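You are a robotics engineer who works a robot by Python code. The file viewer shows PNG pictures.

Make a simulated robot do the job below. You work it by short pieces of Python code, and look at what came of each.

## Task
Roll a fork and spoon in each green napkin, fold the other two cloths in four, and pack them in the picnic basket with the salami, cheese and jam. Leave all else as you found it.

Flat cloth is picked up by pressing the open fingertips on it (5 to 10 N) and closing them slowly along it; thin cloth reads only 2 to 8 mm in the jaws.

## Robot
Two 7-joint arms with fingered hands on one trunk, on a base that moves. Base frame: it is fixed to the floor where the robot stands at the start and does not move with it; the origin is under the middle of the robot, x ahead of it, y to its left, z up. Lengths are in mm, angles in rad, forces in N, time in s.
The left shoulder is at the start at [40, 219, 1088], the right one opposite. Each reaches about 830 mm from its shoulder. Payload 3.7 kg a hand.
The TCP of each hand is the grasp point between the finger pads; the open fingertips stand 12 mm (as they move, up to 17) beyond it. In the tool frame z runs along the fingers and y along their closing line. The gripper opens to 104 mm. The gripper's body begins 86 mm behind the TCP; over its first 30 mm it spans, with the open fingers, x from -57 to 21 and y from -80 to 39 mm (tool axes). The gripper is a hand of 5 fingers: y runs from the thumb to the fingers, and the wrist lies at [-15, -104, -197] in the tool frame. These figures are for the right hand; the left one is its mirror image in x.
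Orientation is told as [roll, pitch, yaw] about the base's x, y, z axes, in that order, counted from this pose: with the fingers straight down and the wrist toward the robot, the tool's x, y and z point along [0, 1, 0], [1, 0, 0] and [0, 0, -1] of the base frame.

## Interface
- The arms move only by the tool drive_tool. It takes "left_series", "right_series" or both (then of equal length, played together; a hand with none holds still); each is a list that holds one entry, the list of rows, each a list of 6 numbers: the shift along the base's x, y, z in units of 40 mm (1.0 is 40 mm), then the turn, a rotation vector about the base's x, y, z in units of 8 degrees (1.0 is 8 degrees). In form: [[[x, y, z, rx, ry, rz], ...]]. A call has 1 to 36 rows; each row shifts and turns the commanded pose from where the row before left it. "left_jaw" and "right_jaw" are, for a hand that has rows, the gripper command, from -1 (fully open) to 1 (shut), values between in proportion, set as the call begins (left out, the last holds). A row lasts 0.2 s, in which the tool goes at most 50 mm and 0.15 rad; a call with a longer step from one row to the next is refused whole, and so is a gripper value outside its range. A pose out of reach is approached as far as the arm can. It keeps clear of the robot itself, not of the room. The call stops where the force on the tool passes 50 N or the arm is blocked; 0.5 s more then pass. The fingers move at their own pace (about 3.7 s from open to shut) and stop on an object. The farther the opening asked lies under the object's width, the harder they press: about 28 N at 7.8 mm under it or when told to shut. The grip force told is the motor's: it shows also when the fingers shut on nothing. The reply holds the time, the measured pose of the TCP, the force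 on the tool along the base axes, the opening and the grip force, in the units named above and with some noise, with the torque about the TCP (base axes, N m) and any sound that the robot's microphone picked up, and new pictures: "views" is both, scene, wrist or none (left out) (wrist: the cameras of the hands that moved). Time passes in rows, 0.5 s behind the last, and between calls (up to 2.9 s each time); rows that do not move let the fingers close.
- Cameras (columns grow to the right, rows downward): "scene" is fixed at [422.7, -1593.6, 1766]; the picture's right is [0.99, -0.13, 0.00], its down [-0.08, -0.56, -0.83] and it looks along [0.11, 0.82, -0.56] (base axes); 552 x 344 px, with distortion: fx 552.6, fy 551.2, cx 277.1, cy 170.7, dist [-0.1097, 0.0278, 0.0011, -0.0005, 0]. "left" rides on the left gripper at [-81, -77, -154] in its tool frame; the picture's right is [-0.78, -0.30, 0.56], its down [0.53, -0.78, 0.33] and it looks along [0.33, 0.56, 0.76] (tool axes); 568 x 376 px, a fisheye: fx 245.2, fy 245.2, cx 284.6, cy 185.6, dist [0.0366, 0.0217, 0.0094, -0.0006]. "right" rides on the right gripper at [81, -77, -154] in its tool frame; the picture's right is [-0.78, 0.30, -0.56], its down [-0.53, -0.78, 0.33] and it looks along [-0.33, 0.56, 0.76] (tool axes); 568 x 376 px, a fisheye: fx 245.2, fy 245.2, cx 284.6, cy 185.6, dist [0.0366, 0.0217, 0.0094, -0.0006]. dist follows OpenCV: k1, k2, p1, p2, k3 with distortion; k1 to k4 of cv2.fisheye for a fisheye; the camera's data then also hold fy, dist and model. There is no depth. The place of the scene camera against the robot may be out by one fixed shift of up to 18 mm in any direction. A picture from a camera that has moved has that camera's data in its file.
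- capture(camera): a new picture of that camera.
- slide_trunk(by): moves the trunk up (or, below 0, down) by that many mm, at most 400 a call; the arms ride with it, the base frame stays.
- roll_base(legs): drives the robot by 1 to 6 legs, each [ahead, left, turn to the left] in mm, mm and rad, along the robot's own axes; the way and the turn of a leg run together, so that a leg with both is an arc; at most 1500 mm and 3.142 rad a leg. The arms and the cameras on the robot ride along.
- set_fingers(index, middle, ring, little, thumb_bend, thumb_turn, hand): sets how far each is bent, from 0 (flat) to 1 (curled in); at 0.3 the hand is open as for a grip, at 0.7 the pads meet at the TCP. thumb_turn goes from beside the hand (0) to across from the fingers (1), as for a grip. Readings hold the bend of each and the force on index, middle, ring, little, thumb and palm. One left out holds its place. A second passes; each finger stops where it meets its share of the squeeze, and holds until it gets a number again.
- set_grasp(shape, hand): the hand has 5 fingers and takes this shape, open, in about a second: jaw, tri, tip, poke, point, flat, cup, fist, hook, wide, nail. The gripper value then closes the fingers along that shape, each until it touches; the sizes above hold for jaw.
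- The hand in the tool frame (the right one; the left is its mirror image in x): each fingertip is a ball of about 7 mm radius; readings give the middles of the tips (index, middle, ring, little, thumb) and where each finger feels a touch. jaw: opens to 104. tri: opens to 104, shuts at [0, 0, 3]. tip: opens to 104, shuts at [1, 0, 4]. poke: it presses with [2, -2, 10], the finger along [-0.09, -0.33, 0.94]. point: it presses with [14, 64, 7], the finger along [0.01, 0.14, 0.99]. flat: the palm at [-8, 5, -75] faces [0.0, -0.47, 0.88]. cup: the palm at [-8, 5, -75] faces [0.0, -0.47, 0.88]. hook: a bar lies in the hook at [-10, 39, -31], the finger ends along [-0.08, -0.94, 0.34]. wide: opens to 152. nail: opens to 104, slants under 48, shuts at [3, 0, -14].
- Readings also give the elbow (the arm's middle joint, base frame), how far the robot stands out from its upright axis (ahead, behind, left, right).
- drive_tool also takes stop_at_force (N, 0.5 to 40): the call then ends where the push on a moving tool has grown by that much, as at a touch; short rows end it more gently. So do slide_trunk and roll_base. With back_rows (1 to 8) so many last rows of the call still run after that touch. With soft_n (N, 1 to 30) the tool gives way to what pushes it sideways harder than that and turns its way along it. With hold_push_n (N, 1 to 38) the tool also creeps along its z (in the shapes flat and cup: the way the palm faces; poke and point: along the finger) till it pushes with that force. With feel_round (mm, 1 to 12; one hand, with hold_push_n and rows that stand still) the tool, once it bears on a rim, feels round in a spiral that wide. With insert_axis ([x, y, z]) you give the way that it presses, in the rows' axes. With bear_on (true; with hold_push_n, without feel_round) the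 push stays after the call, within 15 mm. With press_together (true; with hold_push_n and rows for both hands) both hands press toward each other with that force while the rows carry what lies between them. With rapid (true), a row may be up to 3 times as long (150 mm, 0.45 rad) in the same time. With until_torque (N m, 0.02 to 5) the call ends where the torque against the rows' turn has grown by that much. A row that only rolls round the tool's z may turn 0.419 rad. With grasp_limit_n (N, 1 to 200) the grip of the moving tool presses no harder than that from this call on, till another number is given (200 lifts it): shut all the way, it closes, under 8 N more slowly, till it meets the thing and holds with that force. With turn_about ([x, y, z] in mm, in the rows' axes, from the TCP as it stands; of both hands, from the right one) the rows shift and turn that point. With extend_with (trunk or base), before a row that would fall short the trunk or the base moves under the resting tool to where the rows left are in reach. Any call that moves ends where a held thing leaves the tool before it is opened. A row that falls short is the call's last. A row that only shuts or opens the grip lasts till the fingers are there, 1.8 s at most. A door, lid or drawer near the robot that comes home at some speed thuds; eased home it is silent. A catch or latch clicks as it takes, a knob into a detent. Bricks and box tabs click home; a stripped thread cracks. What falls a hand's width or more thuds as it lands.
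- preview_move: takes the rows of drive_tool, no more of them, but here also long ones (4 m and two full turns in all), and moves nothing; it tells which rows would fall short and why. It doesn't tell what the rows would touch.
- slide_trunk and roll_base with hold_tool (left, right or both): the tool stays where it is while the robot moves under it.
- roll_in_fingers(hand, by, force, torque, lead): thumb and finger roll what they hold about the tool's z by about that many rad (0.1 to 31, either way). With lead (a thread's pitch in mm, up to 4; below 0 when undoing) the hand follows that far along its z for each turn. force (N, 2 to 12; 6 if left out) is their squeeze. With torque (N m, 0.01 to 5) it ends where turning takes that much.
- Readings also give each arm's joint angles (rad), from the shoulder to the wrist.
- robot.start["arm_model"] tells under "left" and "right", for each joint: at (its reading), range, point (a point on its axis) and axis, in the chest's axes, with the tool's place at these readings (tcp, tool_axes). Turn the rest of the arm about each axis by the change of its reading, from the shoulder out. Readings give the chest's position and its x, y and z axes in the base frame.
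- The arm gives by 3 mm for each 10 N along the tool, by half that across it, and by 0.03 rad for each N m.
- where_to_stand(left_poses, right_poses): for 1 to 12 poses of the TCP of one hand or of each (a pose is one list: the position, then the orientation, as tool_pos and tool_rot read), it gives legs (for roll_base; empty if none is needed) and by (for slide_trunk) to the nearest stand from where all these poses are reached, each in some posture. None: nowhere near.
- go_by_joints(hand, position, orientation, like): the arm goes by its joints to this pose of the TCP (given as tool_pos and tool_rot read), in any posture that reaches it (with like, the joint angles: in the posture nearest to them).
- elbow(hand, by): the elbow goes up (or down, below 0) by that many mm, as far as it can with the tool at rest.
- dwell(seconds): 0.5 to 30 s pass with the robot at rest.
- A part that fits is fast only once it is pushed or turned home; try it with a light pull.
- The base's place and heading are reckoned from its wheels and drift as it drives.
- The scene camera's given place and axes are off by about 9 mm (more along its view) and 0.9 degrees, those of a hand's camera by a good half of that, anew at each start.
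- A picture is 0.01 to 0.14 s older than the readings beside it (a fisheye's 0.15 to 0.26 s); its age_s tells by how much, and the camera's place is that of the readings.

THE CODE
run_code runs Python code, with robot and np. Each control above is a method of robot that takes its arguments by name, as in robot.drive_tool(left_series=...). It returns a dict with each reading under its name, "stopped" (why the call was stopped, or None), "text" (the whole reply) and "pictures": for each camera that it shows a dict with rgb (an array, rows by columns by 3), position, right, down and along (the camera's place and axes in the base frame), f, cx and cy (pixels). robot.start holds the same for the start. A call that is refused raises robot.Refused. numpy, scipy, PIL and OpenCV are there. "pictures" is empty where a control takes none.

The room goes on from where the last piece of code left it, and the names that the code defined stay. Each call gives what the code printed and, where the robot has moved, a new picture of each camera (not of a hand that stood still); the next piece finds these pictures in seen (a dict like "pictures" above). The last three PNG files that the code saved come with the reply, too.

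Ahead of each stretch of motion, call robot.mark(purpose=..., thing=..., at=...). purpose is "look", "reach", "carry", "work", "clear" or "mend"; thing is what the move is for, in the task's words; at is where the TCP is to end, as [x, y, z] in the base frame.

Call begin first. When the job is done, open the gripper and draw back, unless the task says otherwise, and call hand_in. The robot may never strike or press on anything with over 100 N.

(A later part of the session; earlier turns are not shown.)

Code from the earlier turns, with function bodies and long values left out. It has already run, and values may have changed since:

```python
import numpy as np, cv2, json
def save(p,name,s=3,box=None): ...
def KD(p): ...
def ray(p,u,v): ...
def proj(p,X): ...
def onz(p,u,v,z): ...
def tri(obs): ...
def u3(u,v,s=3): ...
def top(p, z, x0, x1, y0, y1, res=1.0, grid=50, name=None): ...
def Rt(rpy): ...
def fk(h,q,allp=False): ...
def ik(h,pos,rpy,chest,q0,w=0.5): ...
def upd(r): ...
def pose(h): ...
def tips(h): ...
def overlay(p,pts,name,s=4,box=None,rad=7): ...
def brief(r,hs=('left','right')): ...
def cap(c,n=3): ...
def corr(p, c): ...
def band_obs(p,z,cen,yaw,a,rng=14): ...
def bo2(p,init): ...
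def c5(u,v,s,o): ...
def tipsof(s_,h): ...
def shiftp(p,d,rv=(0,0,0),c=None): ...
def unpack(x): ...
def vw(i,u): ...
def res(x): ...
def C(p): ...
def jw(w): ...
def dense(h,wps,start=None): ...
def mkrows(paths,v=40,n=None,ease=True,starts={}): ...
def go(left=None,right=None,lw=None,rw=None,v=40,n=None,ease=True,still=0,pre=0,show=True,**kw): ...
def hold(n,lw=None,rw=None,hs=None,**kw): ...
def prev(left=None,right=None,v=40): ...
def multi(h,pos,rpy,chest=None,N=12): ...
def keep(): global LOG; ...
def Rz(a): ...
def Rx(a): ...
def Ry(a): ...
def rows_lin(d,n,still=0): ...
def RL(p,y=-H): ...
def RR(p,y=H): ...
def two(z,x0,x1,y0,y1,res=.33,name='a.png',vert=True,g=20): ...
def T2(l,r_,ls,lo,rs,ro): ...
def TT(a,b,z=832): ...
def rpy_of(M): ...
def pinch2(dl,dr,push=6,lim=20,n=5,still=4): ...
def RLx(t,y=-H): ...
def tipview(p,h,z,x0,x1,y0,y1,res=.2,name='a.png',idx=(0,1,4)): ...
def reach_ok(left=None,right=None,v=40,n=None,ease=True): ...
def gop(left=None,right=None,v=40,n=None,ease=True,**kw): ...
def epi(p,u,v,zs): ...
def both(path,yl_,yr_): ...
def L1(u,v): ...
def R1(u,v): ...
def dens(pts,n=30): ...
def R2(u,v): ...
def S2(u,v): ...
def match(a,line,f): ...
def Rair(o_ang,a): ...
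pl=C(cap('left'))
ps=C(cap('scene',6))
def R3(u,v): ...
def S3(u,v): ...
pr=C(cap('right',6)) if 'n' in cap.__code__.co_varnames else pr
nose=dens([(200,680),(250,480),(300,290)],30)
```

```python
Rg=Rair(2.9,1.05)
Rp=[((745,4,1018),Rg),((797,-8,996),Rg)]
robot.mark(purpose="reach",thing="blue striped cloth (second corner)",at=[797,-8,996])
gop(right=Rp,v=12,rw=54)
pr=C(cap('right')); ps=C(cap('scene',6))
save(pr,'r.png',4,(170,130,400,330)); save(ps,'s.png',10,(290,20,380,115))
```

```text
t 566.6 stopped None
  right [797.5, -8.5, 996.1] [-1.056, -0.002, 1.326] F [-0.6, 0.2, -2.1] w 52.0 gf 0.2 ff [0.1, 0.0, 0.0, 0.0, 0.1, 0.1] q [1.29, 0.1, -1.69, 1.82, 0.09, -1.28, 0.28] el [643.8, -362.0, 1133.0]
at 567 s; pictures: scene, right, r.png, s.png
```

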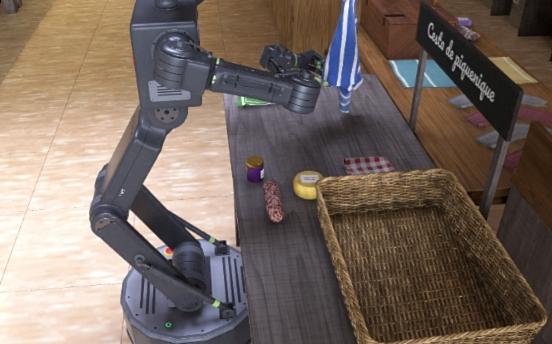

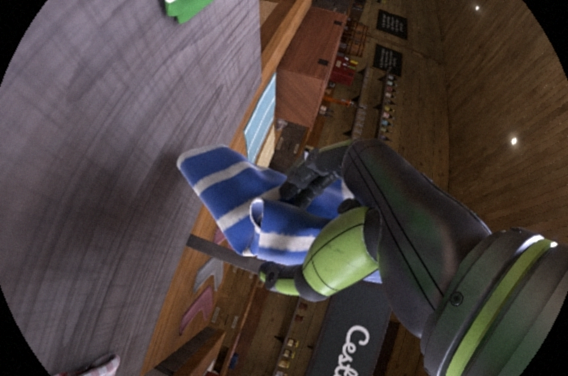

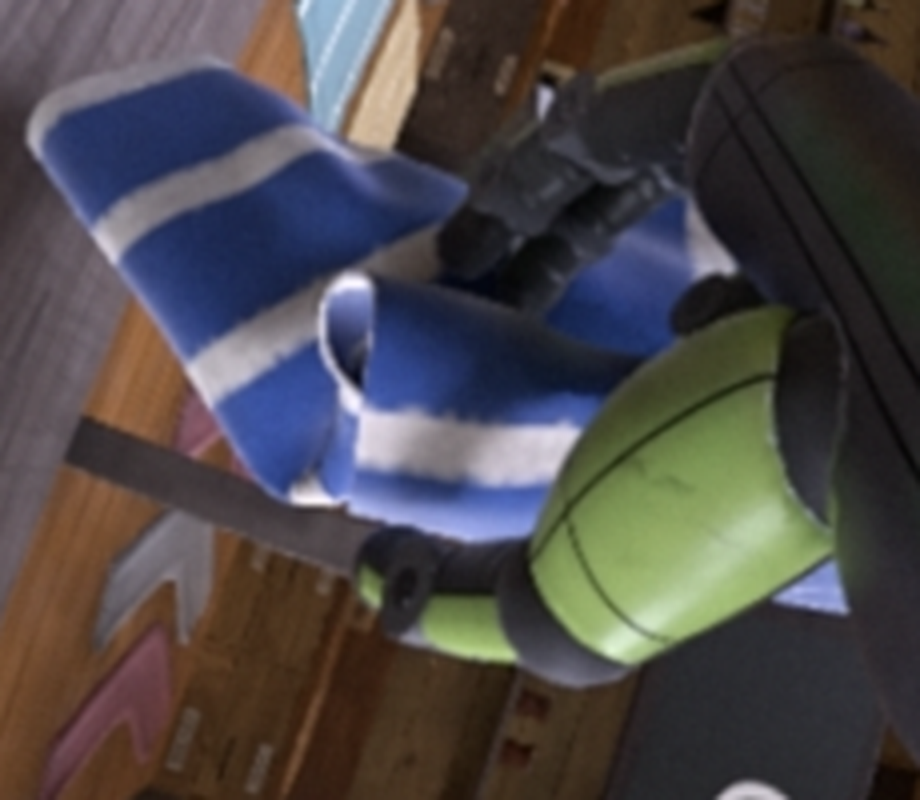

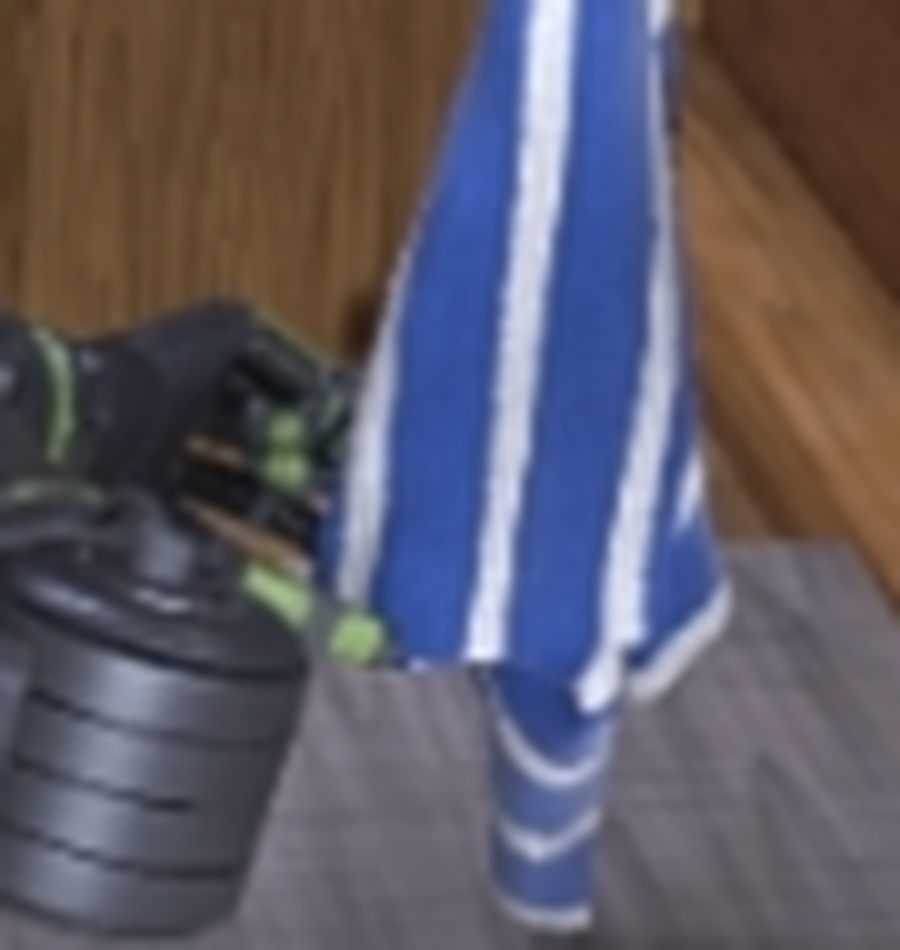

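```python
hold(6,rw=0,grasp_limit_n=20)
hold(3,rw=0)
print('sign TL',tri([(ps,420,2),(pl,447,131)]),'BL',tri([(ps,416.5,40),(pl,468,207)]))
pr=C(cap('right')); save(pr,'r.png',4,(170,130,400,330))
print(np.linalg.norm(pose('left')[0]-pose('right')[0]))
```

```text
t 570.3 stopped None
  right [797.3, -8.5, 996.1] [-1.055, -0.002, 1.327] F [-0.6, 0.1, -2.1] w 0.0 gf 20.0 ff [0.1, 0.0, 0.0, 0.0, 0.0, 0.0] q [1.29, 0.1, -1.69, 1.82, 0.09, -1.28, 0.28] el [644.0, -361.0, 1133.1]
t 571.1 stopped None
  right [797.2, -8.5, 996.0] [-1.055, -0.002, 1.327] F [-0.5, 0.3, -2.1] w 0.0 gf 20.3 ff [0.1, 0.0, 0.1, 0.0, 0.0, 0.0] q [1.29, 0.1, -1.69, 1.82, 0.09, -1.28, 0.28] el [644.0, -361.0, 1133.1]
sign TL (array([1082.5,   -5.3, 1243.5]), [4.8, 4.8]) BL (array([1097.7,   18.7, 1104.1]), [0.2, 0.2])
329.723247588034
at 571 s; pictures: scene, right, r.png
```

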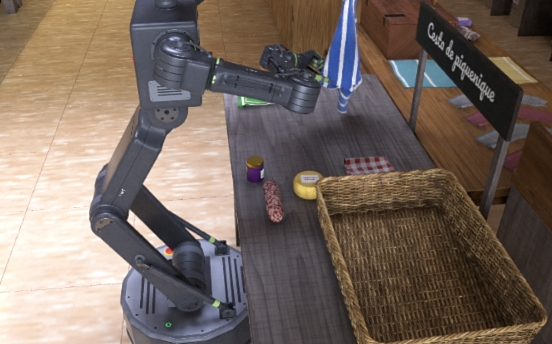

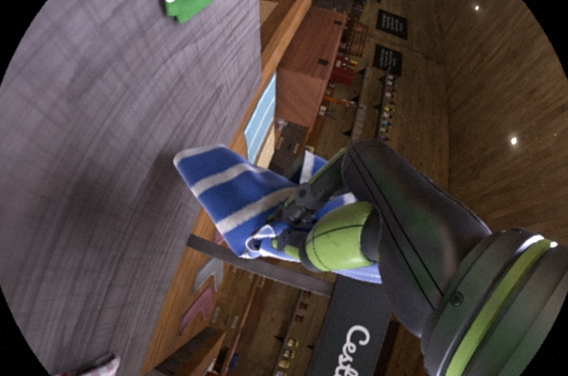

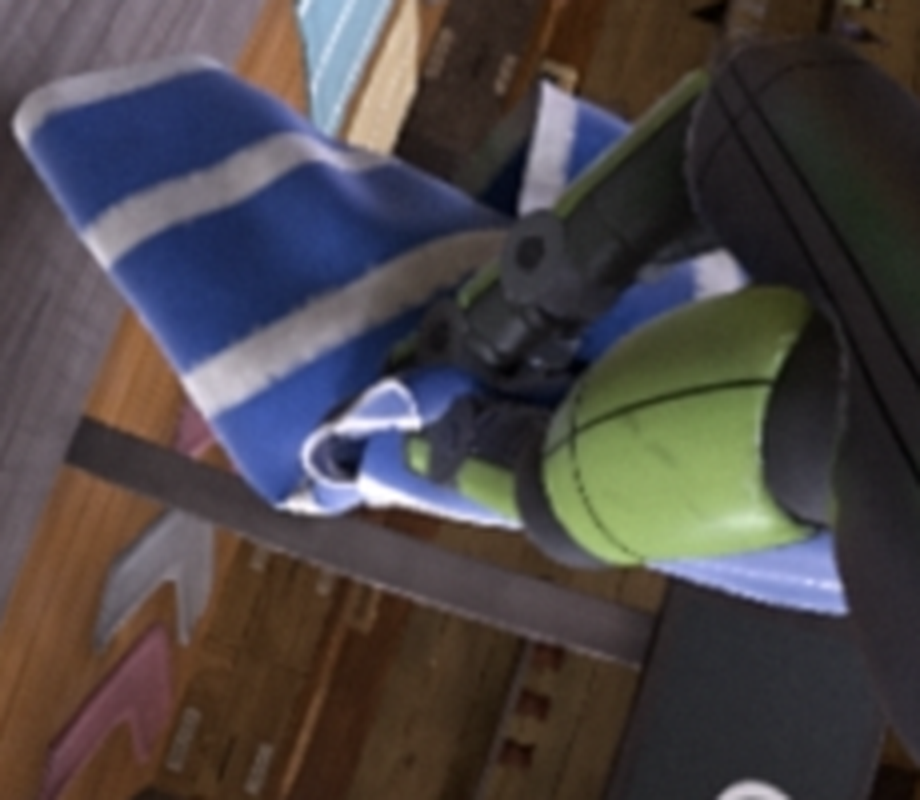

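```python
Lp=[((850,60,1305),(0,-0.65,0.45)),((855,92,1288),(0,-0.55,0.2)),((865,115,1275),(0,-0.5,0.0))]
Rp=[((785,-125,1085),Rair(2.95,0.85)),((820,-188,1190),Rair(3.05,0.65)),((865,-203,1275),RR(-0.5))]
print(reach_ok(Lp,Rp,30))
robot.mark(purpose="work",thing="blue striped cloth (spread)",at=[865,-203,1275])
gop(left=Lp,right=Rp,v=22,still=4)
pl=C(cap('left')); pr=C(cap('right')); ps=C(cap('scene',6))
save(pr,'r.png',2); save(pl,'l.png',2); save(ps,'s.png',5,(260,0,440,170))
```

```text
True
t 575.8 stopped None
  left [865.6, 114.9, 1275.4] [-0.004, -0.502, 0.0] F [-0.2, -2.3, -0.1] w 0.0 gf 19.9 ff [0.0, 0.0, 0.0, 0.1, 0.0, 0.0] q [2.28, 0.99, -1.87, 1.92, 1.06, -1.05, 1.1] el [483.0, 344.1, 1344.0]
  right [864.7, -202.7, 1275.1] [-0.501, -0.002, 1.574] F [-0.1, 0.5, -1.4] w 0.0 gf 19.8 ff [0.1, 0.1, 0.1, 0.0, 0.0, 0.1] q [1.84, 0.54, -1.22, 1.36, 1.79, -1.3, -0.83] el [610.0, -496.1, 1307.0]
at 578 s; pictures: scene, right, left, r.png, l.png, s.png
```

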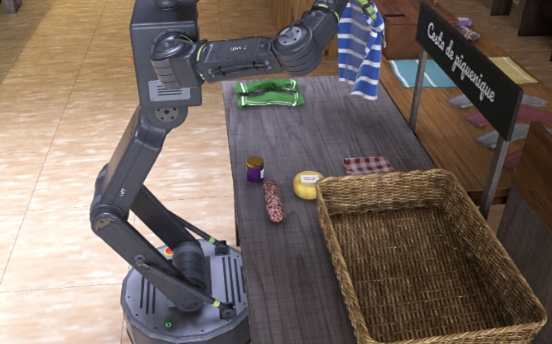

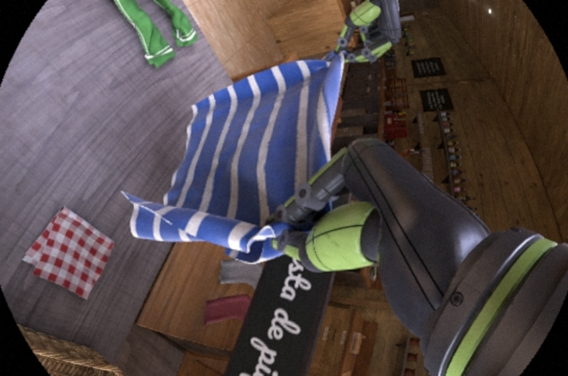

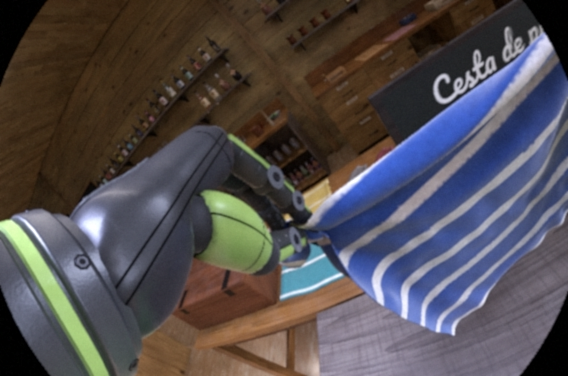

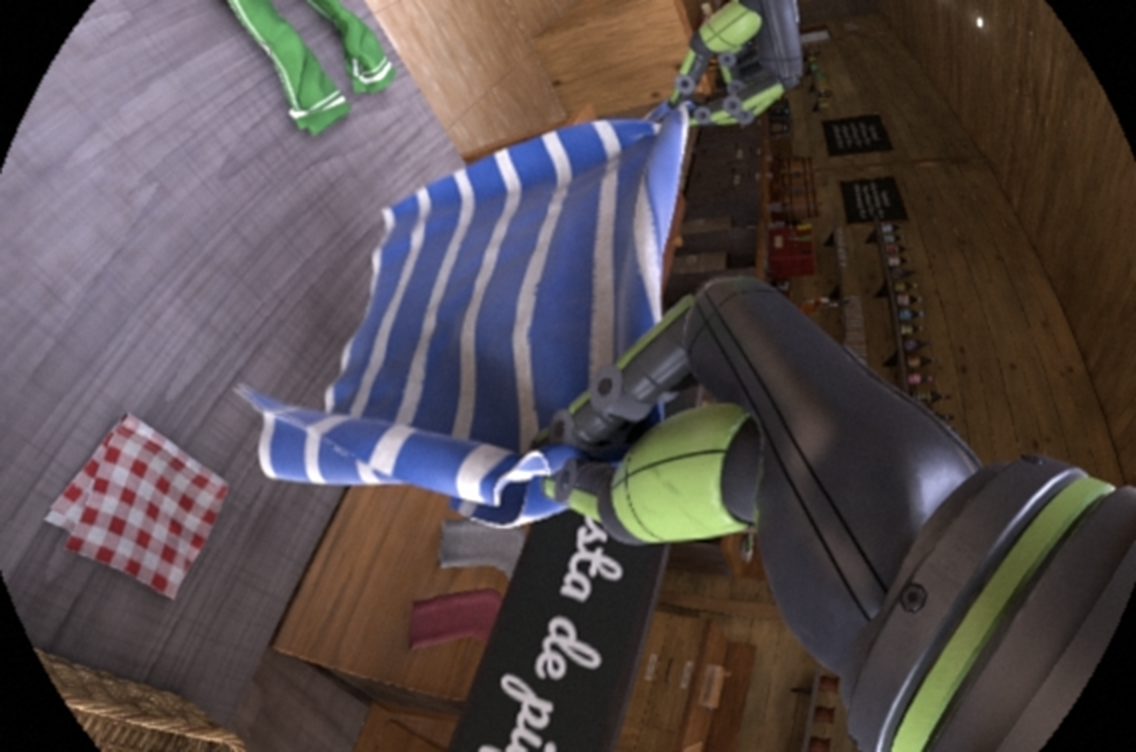

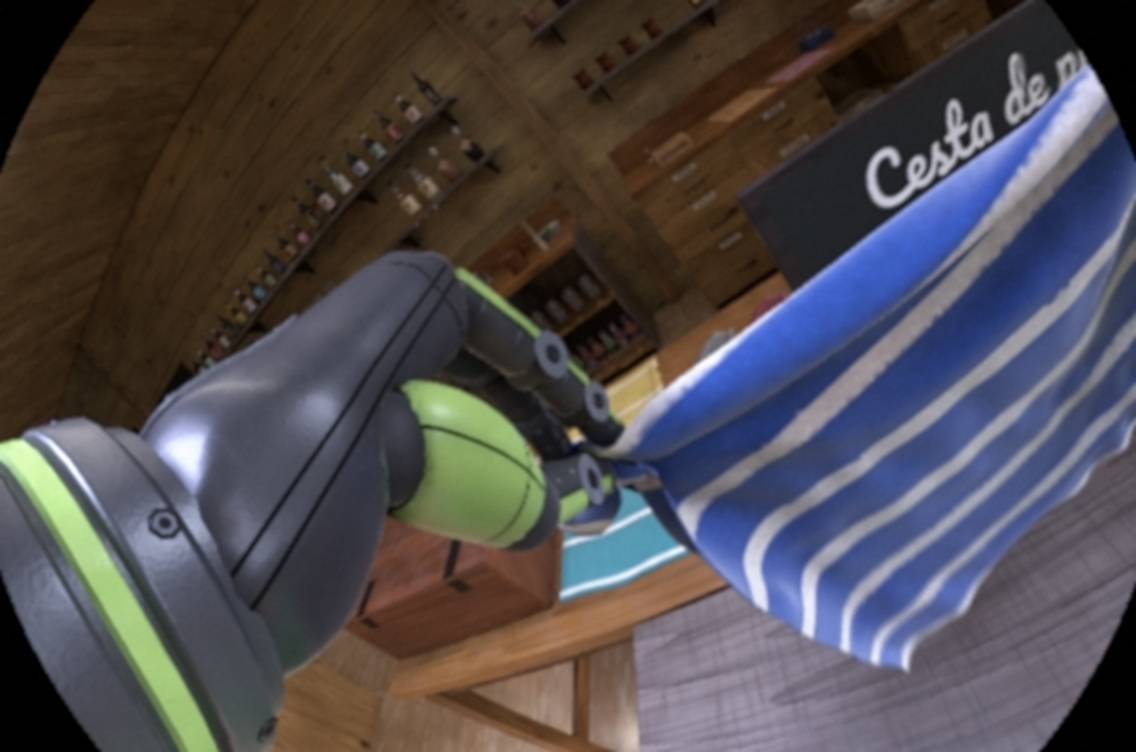

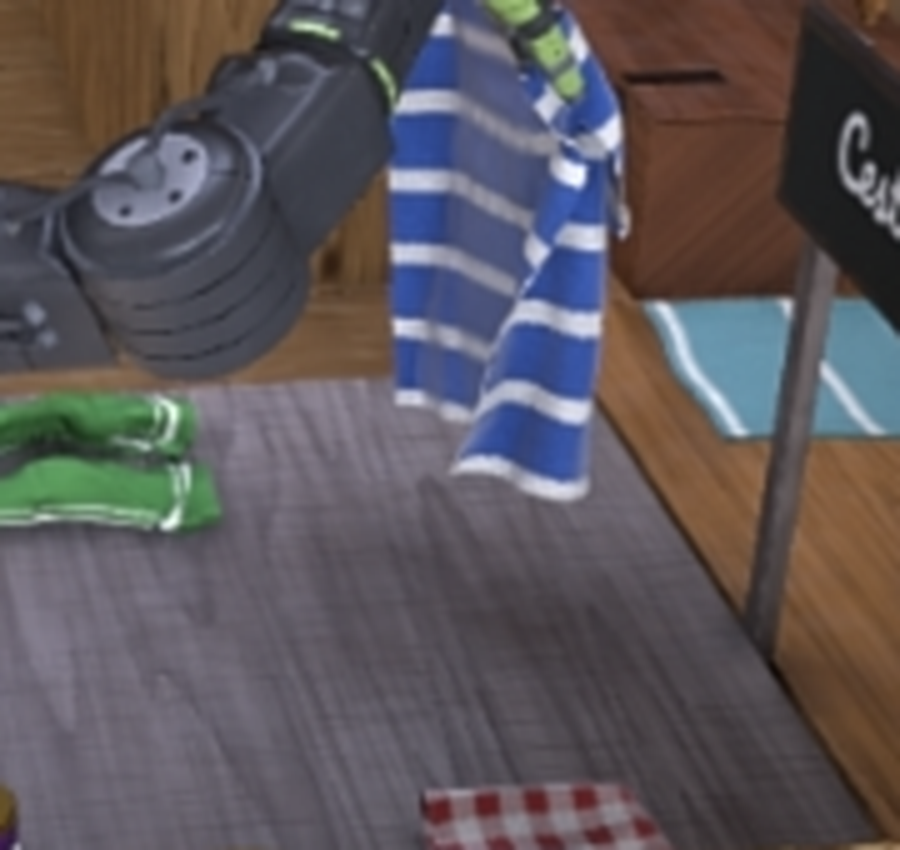

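```python
print('K4',tri([(pr,193,106),(pl,453.5,335),(ps,260+397/5,402/5)]))
print('K3',tri([(pr,119,195),(ps,260+452/5,470/5)]))
print('fold',tri([(pr,133,237),(ps,260+585/5,492/5)]))
for r,l in [((421,193),(876,660)),((460,174),(846,650)),((502,155),(809,632)),((549,137),(762,606)),((602,124),(690,535))]:
    print(tri([(pr,r[0]/2,r[1]/2),(pl,l[0]/2,l[1]/2)]))
save(pr,'r.png',6,(105,170,310,280)); save(pl,'l.png',8,(265,195,375,285))
```

```text
K4 (array([858.9,  62.7, 954.5]), [5.7, 2.7, 4.3])
K3 (array([ 827.9, -196.4, 1032.3]), [0.4, 0.4])
fold (array([ 890.1, -231.1, 1028.6]), [8.9, 8.9])
(array([ 854.8,   74.1, 1011.6]), [0.6, 0.6])
(array([ 852.7,   84.3, 1059.9]), [0.5, 0.5])
(array([ 851.8,   93.1, 1107.8]), [0.3, 0.3])
(array([ 851.9,  101.2, 1155.9]), [0.5, 0.5])
(array([ 860.6,  107.2, 1208.5]), [5.1, 5.1])
at 578 s; pictures: r.png, l.png
```

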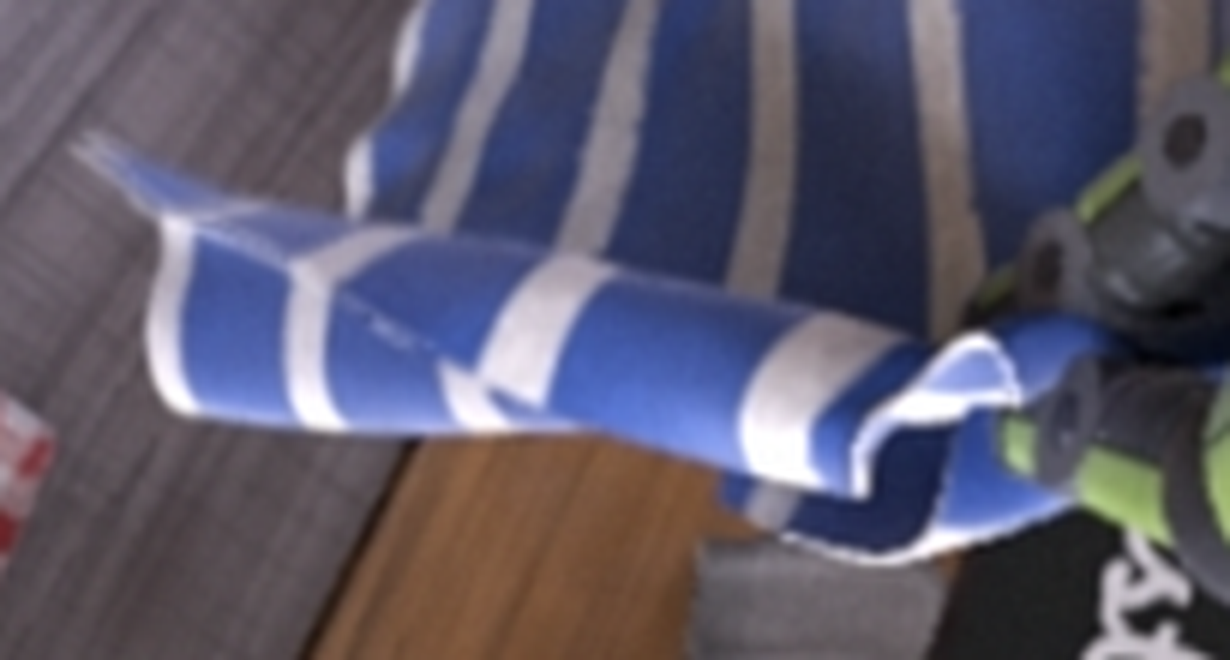

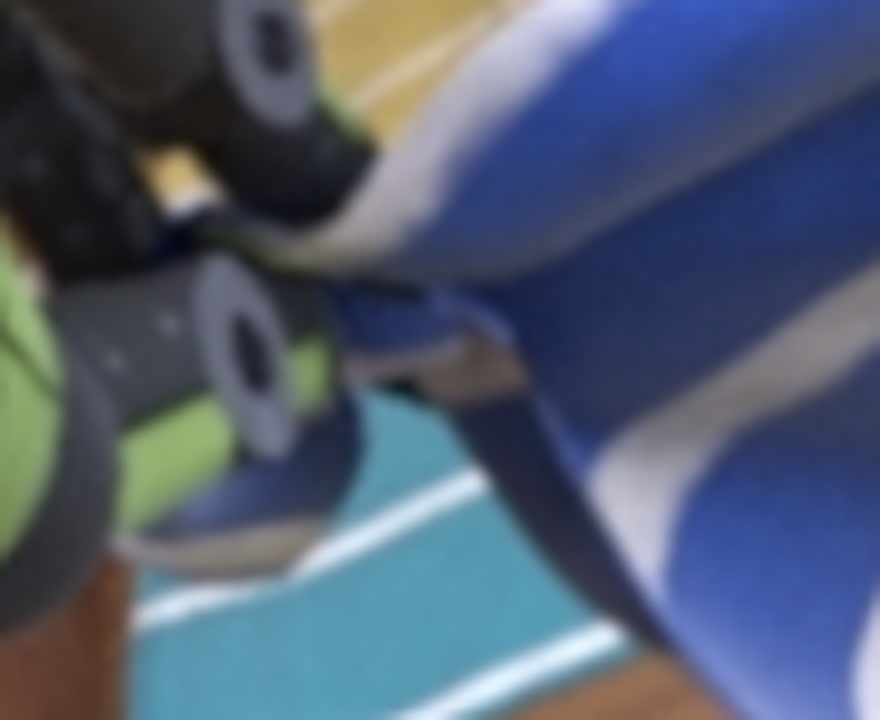

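```python
yl,yr=100,-214
L1p=[((780,108,1230),RL(-0.15,0)),((680,yl,1175),RL(0.2,0)),((662,yl,1145),RL(0.25,0))]
R1p=[((780,-208,1200),RR(-0.3)),((680,yr,1120),RR(-0.05)),((662,yr,1085),RR(0.0))]
L2p=[((690,yl,1100),RL(0.25,0)),((770,yl,1010),RL(0.25,0)),((850,yl,925),RL(0.25,0)),((920,yl,868),RL(0.25,0))]
R2p=[((686,yr,1048),RR(0.0)),((752,yr,980),RR(0.0)),((820,yr,912),RR(0.0)),((880,yr,868),RR(0.0))]
print(reach_ok(L1p+L2p,R1p+R2p,45))
robot.mark(purpose="work",thing="blue striped cloth (lay it out)",at=[920,yl,868])
gop(left=L1p,right=R1p,v=20)
gop(left=L2p,right=R2p,v=18)
pl=C(cap('left')); pr=C(cap('right')); ps=C(cap('scene',6))
save(pr,'r.png',2); save(pl,'l.png',2); save(ps,'s.png',5,(230,50,430,200))
```

```text
True
t 581.3 stopped None
  left [661.1, 99.6, 1144.6] [0.004, 0.255, 0.002] F [0.5, -1.0, -0.6] w 0.0 gf 20.0 ff [0.0, 0.0, 0.1, 0.0, 0.1, 0.0] q [2.32, 1.1, -1.89, 2.23, 1.7, -1.48, 1.09] el [457.0, 362.8, 1329.9]
  right [661.3, -214.3, 1084.3] [0.002, 0.005, 1.571] F [-0.2, 1.5, 0.0] w 0.0 gf 19.8 ff [0.1, 0.1, 0.1, 0.0, 0.0, 0.0] q [1.54, 0.88, -1.33, 2.09, 1.89, -1.17, -0.37] el [558.0, -581.0, 1223.9]
t 587.4 stopped None
  left [920.2, 100.3, 868.2] [-0.002, 0.246, 0.002] F [0.2, -0.5, 0.0] w 0.0 gf 19.6 ff [0.0, 0.1, 0.1, 0.1, 0.0, 0.0] q [1.53, 0.52, -2.02, 1.08, 1.5, -0.81, 0.67] el [620.1, 231.0, 1204.9]
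  right [880.6, -214.8, 868.1] [-0.003, 0.0, 1.573] F [-0.4, 0.8, 0.0] w 0.0 gf 20.7 ff [0.0, 0.0, 0.0, 0.0, 0.0, 0.1] q [1.22, 0.34, -1.38, 0.83, 1.9, -1.14, -1.28] el [628.1, -437.1, 1124.0]
at 587 s; pictures: scene, right, left, r.png, l.png, s.png
```

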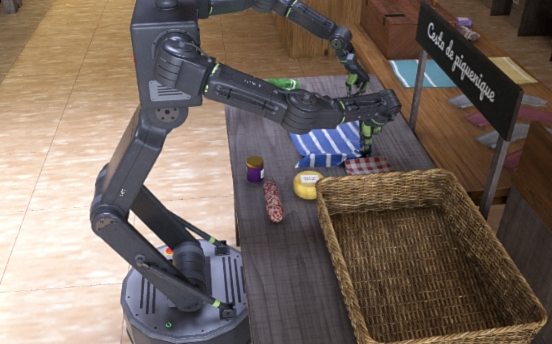

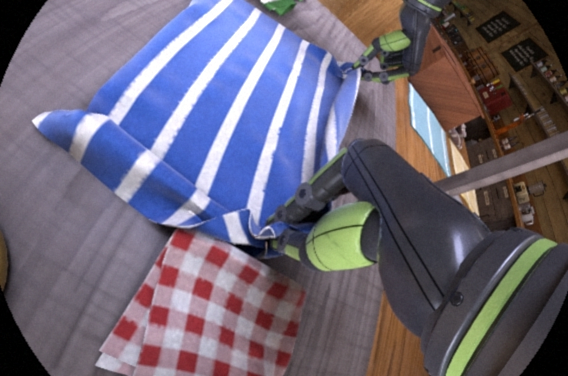

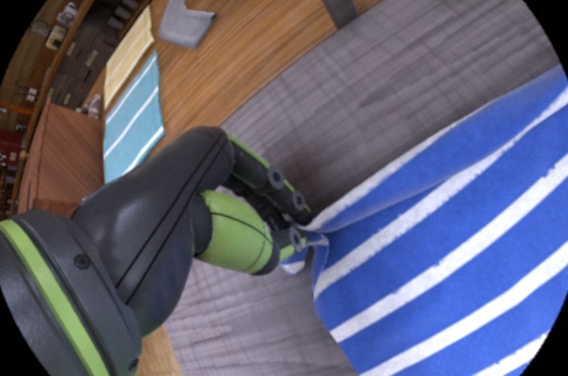

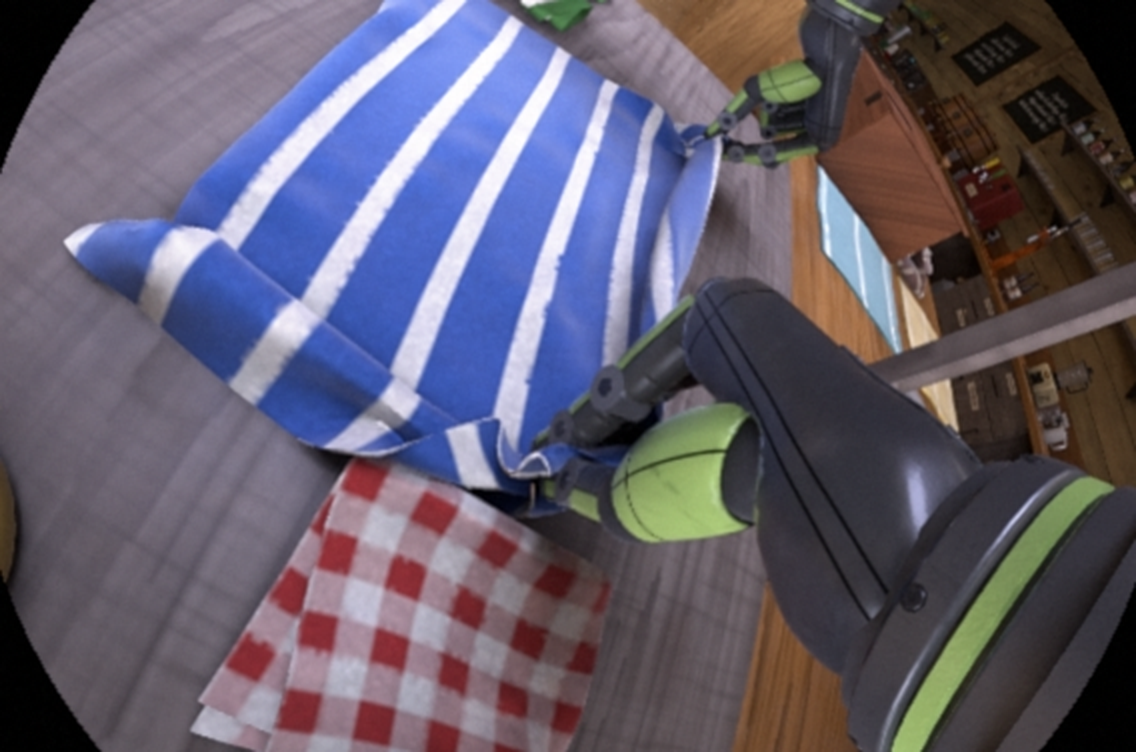

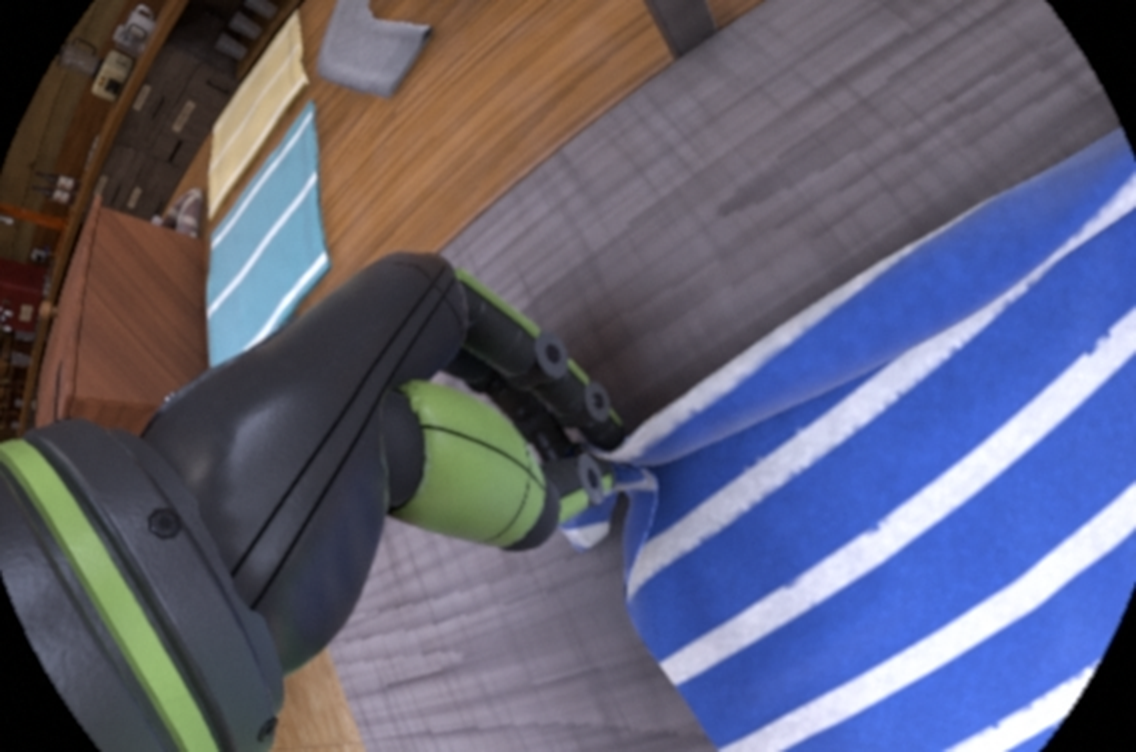

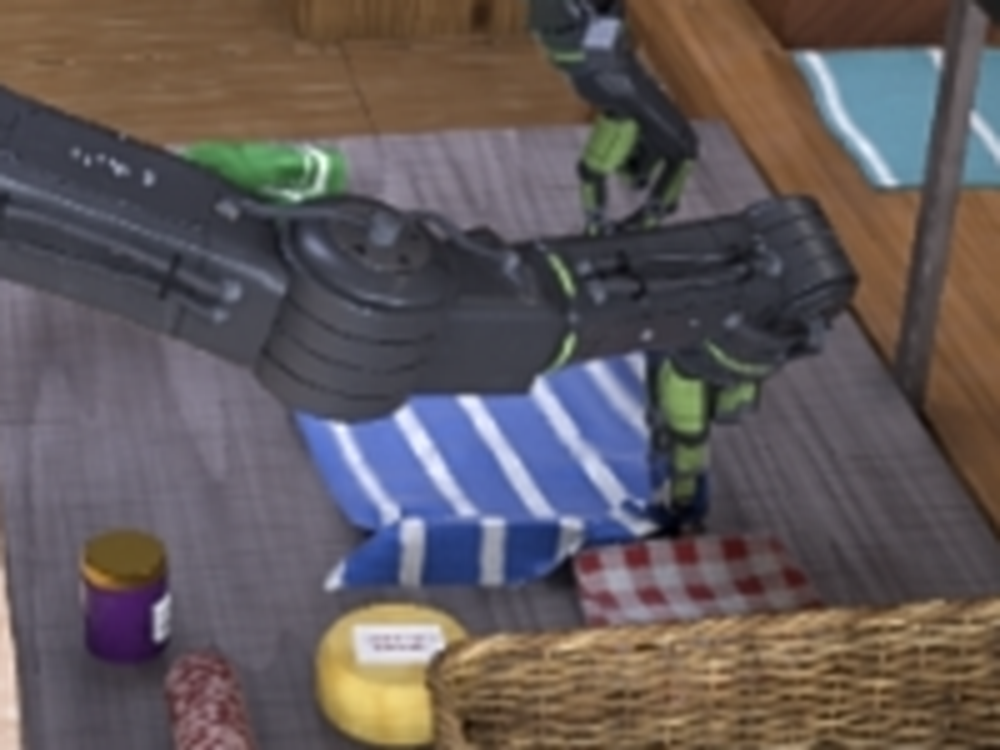

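```python
top(pr,825,580,980,-300,180,res=0.45,grid=25,name='t.png')
```

```text
at 587 s; pictures: t.png
```

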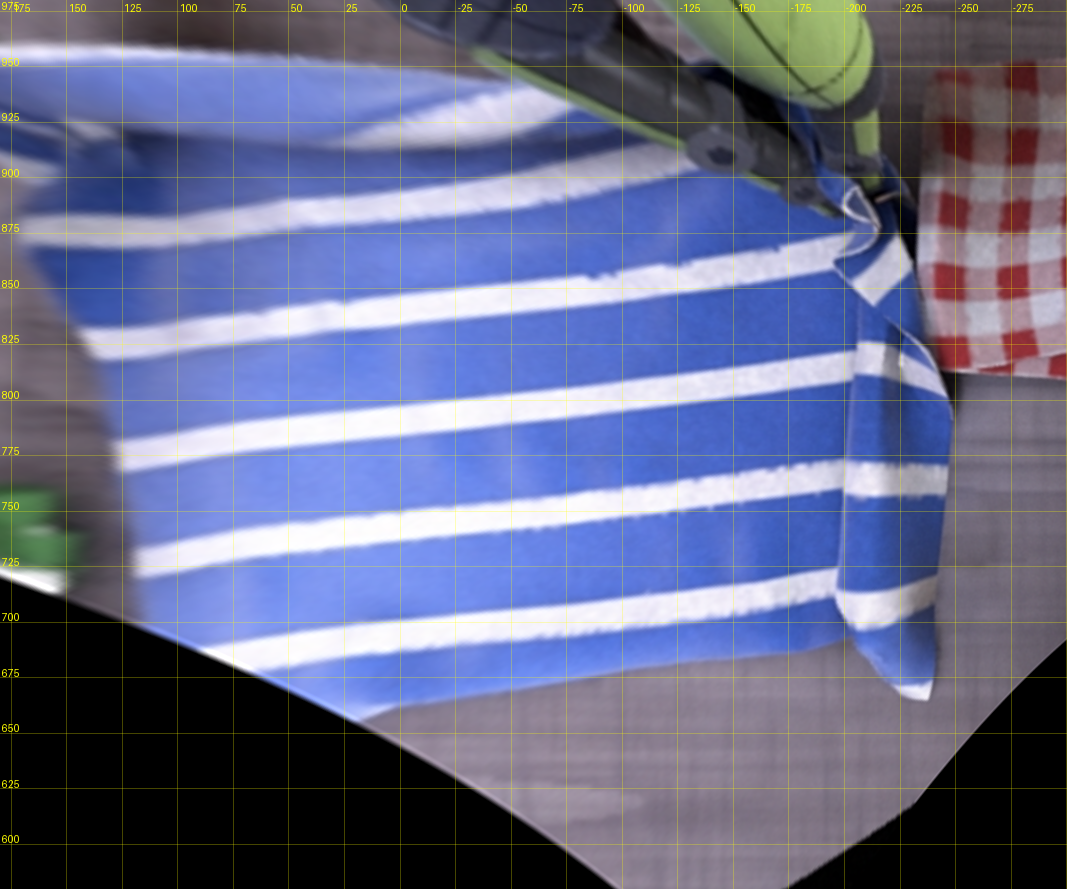

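```python
robot.mark(purpose="clear",thing="blue striped cloth",at=[900,100,920])
hold(4,lw=30,rw=30)
Lp=[((925,102,915),RL(0.2,0)),((800,110,945),RL(0.05,0)),((660,125,925),RL(0,0))]
Rp=[((875,-216,915),RR(0.0)),((790,-235,945),RR(0.0,0.8)),((685,-250,925),RR(0,0))]
print(reach_ok(Lp,Rp,35))
robot.mark(purpose="reach",thing="blue striped cloth (near corners)",at=[660,125,925])
gop(left=Lp,right=Rp,v=30,lw=40,rw=40)
pl=C(cap('left')); pr=C(cap('right')); ps=C(cap('scene',6))
two(825,580,980,-300,200,0.6,'t.png',True)
save(ps,'s.png',5,(230,50,430,200))
```

```text
t 589.0 stopped None
  left [920.5, 100.8, 868.0] [-0.002, 0.246, 0.002] F [0.3, -0.2, 0.0] w 30.4 gf 0.2 ff [0.1, 0.0, 0.0, 0.1, 0.0, 0.0] q [1.53, 0.52, -2.01, 1.07, 1.5, -0.81, 0.67] el [620.0, 231.0, 1203.9]
  right [880.6, -214.8, 868.2] [-0.003, 0.0, 1.573] F [-0.3, 0.4, 0.2] w 30.8 gf 0.0 ff [0.0, 0.1, 0.0, 0.0, 0.0, 0.0] q [1.22, 0.34, -1.38, 0.83, 1.9, -1.14, -1.28] el [628.1, -437.1, 1124.0]
True
t 593.8 stopped None
  left [659.8, 124.8, 925.6] [-0.004, -0.002, -0.002] F [0.2, -0.4, 0.1] w 39.2 gf 0.0 ff [0.0, 0.0, 0.0, 0.0, 0.0, 0.0] q [1.66, 1.3, -2.14, 2.45, 0.51, -1.09, 1.48] el [435.8, 389.9, 1223.0]
  right [684.4, -249.2, 925.2] [0.005, -0.007, 0.0] F [-0.2, 0.4, -0.2] w 39.2 gf 0.1 ff [0.1, 0.0, 0.1, 0.0, 0.0, 0.1] q [1.18, 0.78, -1.6, 2.35, 0.52, -1.56, 1.59] el [562.1, -559.1, 1134.9]
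at 594 s; pictures: scene, right, left, t.png, s.png
```

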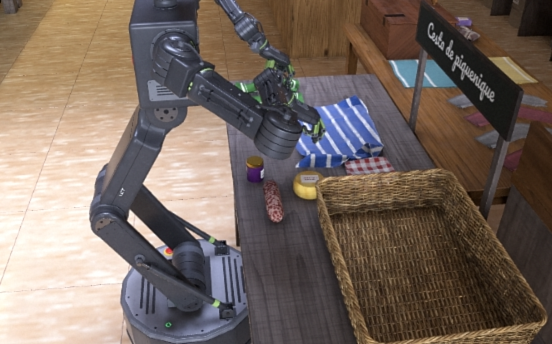

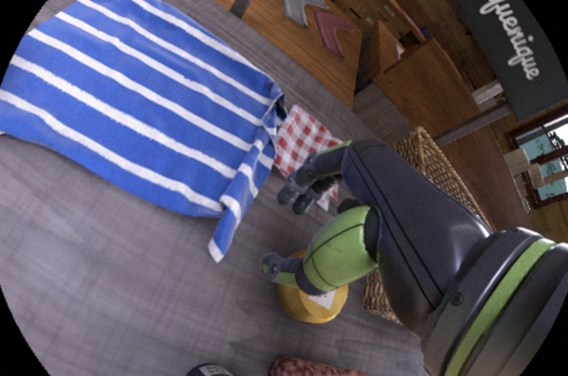

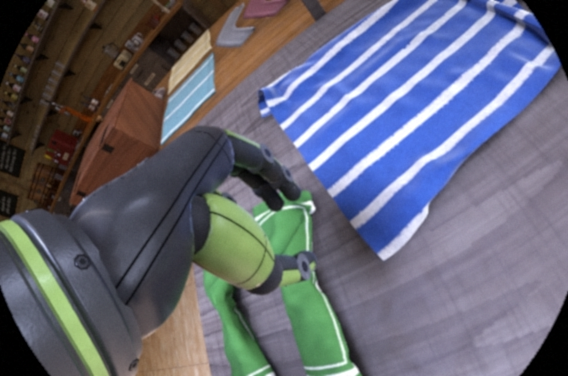

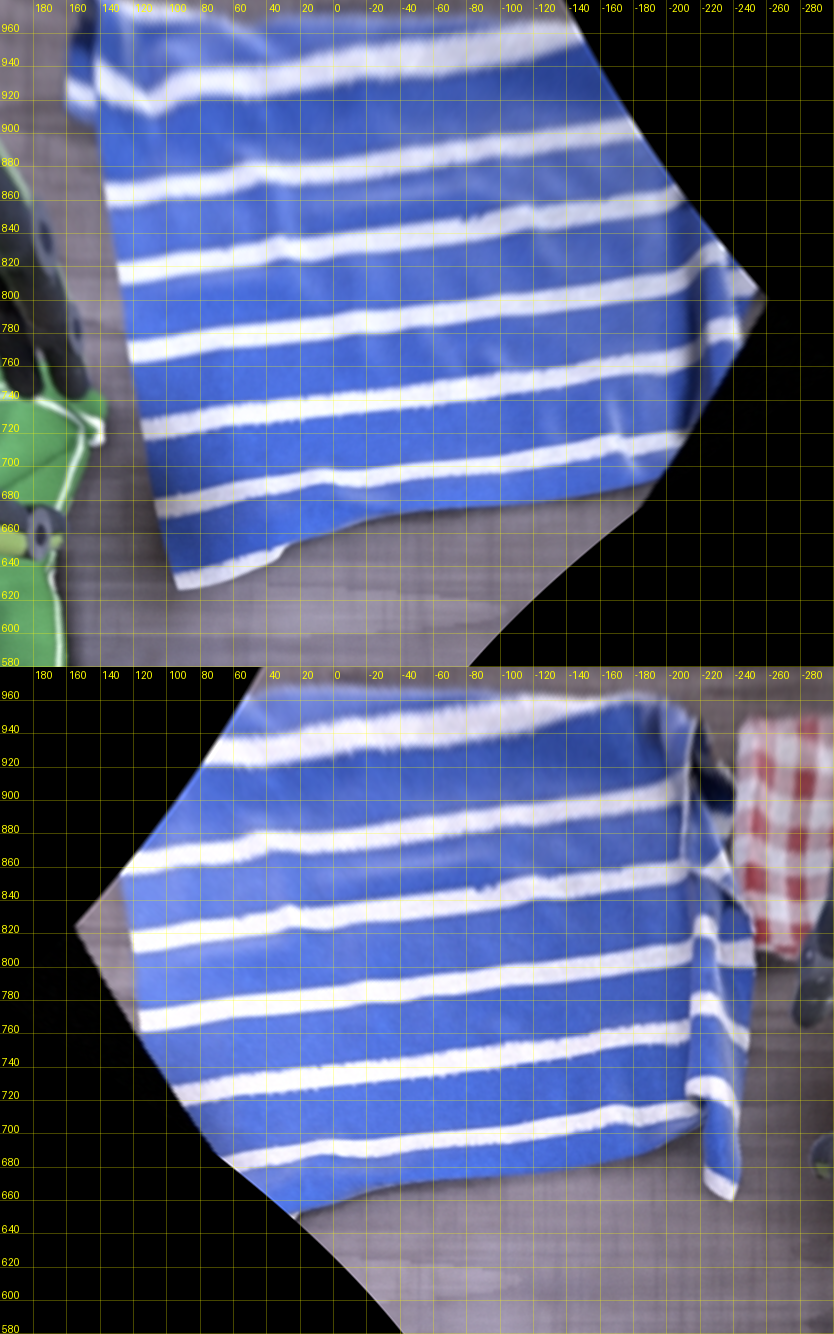

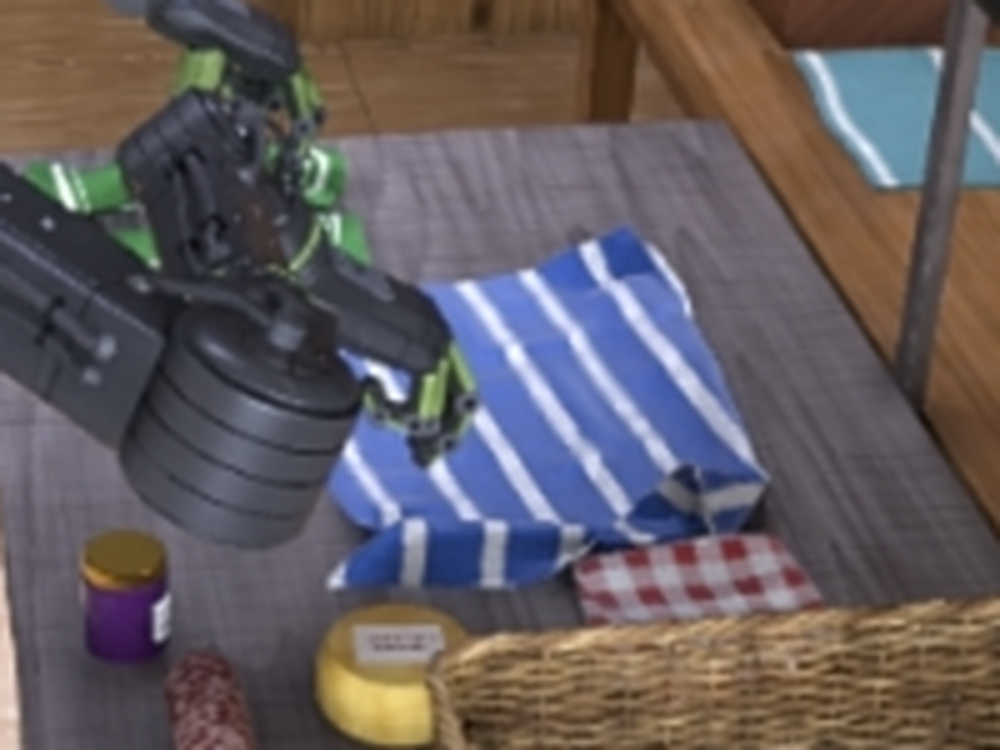

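```python
save(pr,'r.png',9,(180,150,280,275)); save(ps,'s.png',16,(288,140,348,175))
top(pl,824,600,700,0,130,res=0.15,grid=10,name='t.png')
```

```text
at 594 s; pictures: r.png, s.png, t.png
```

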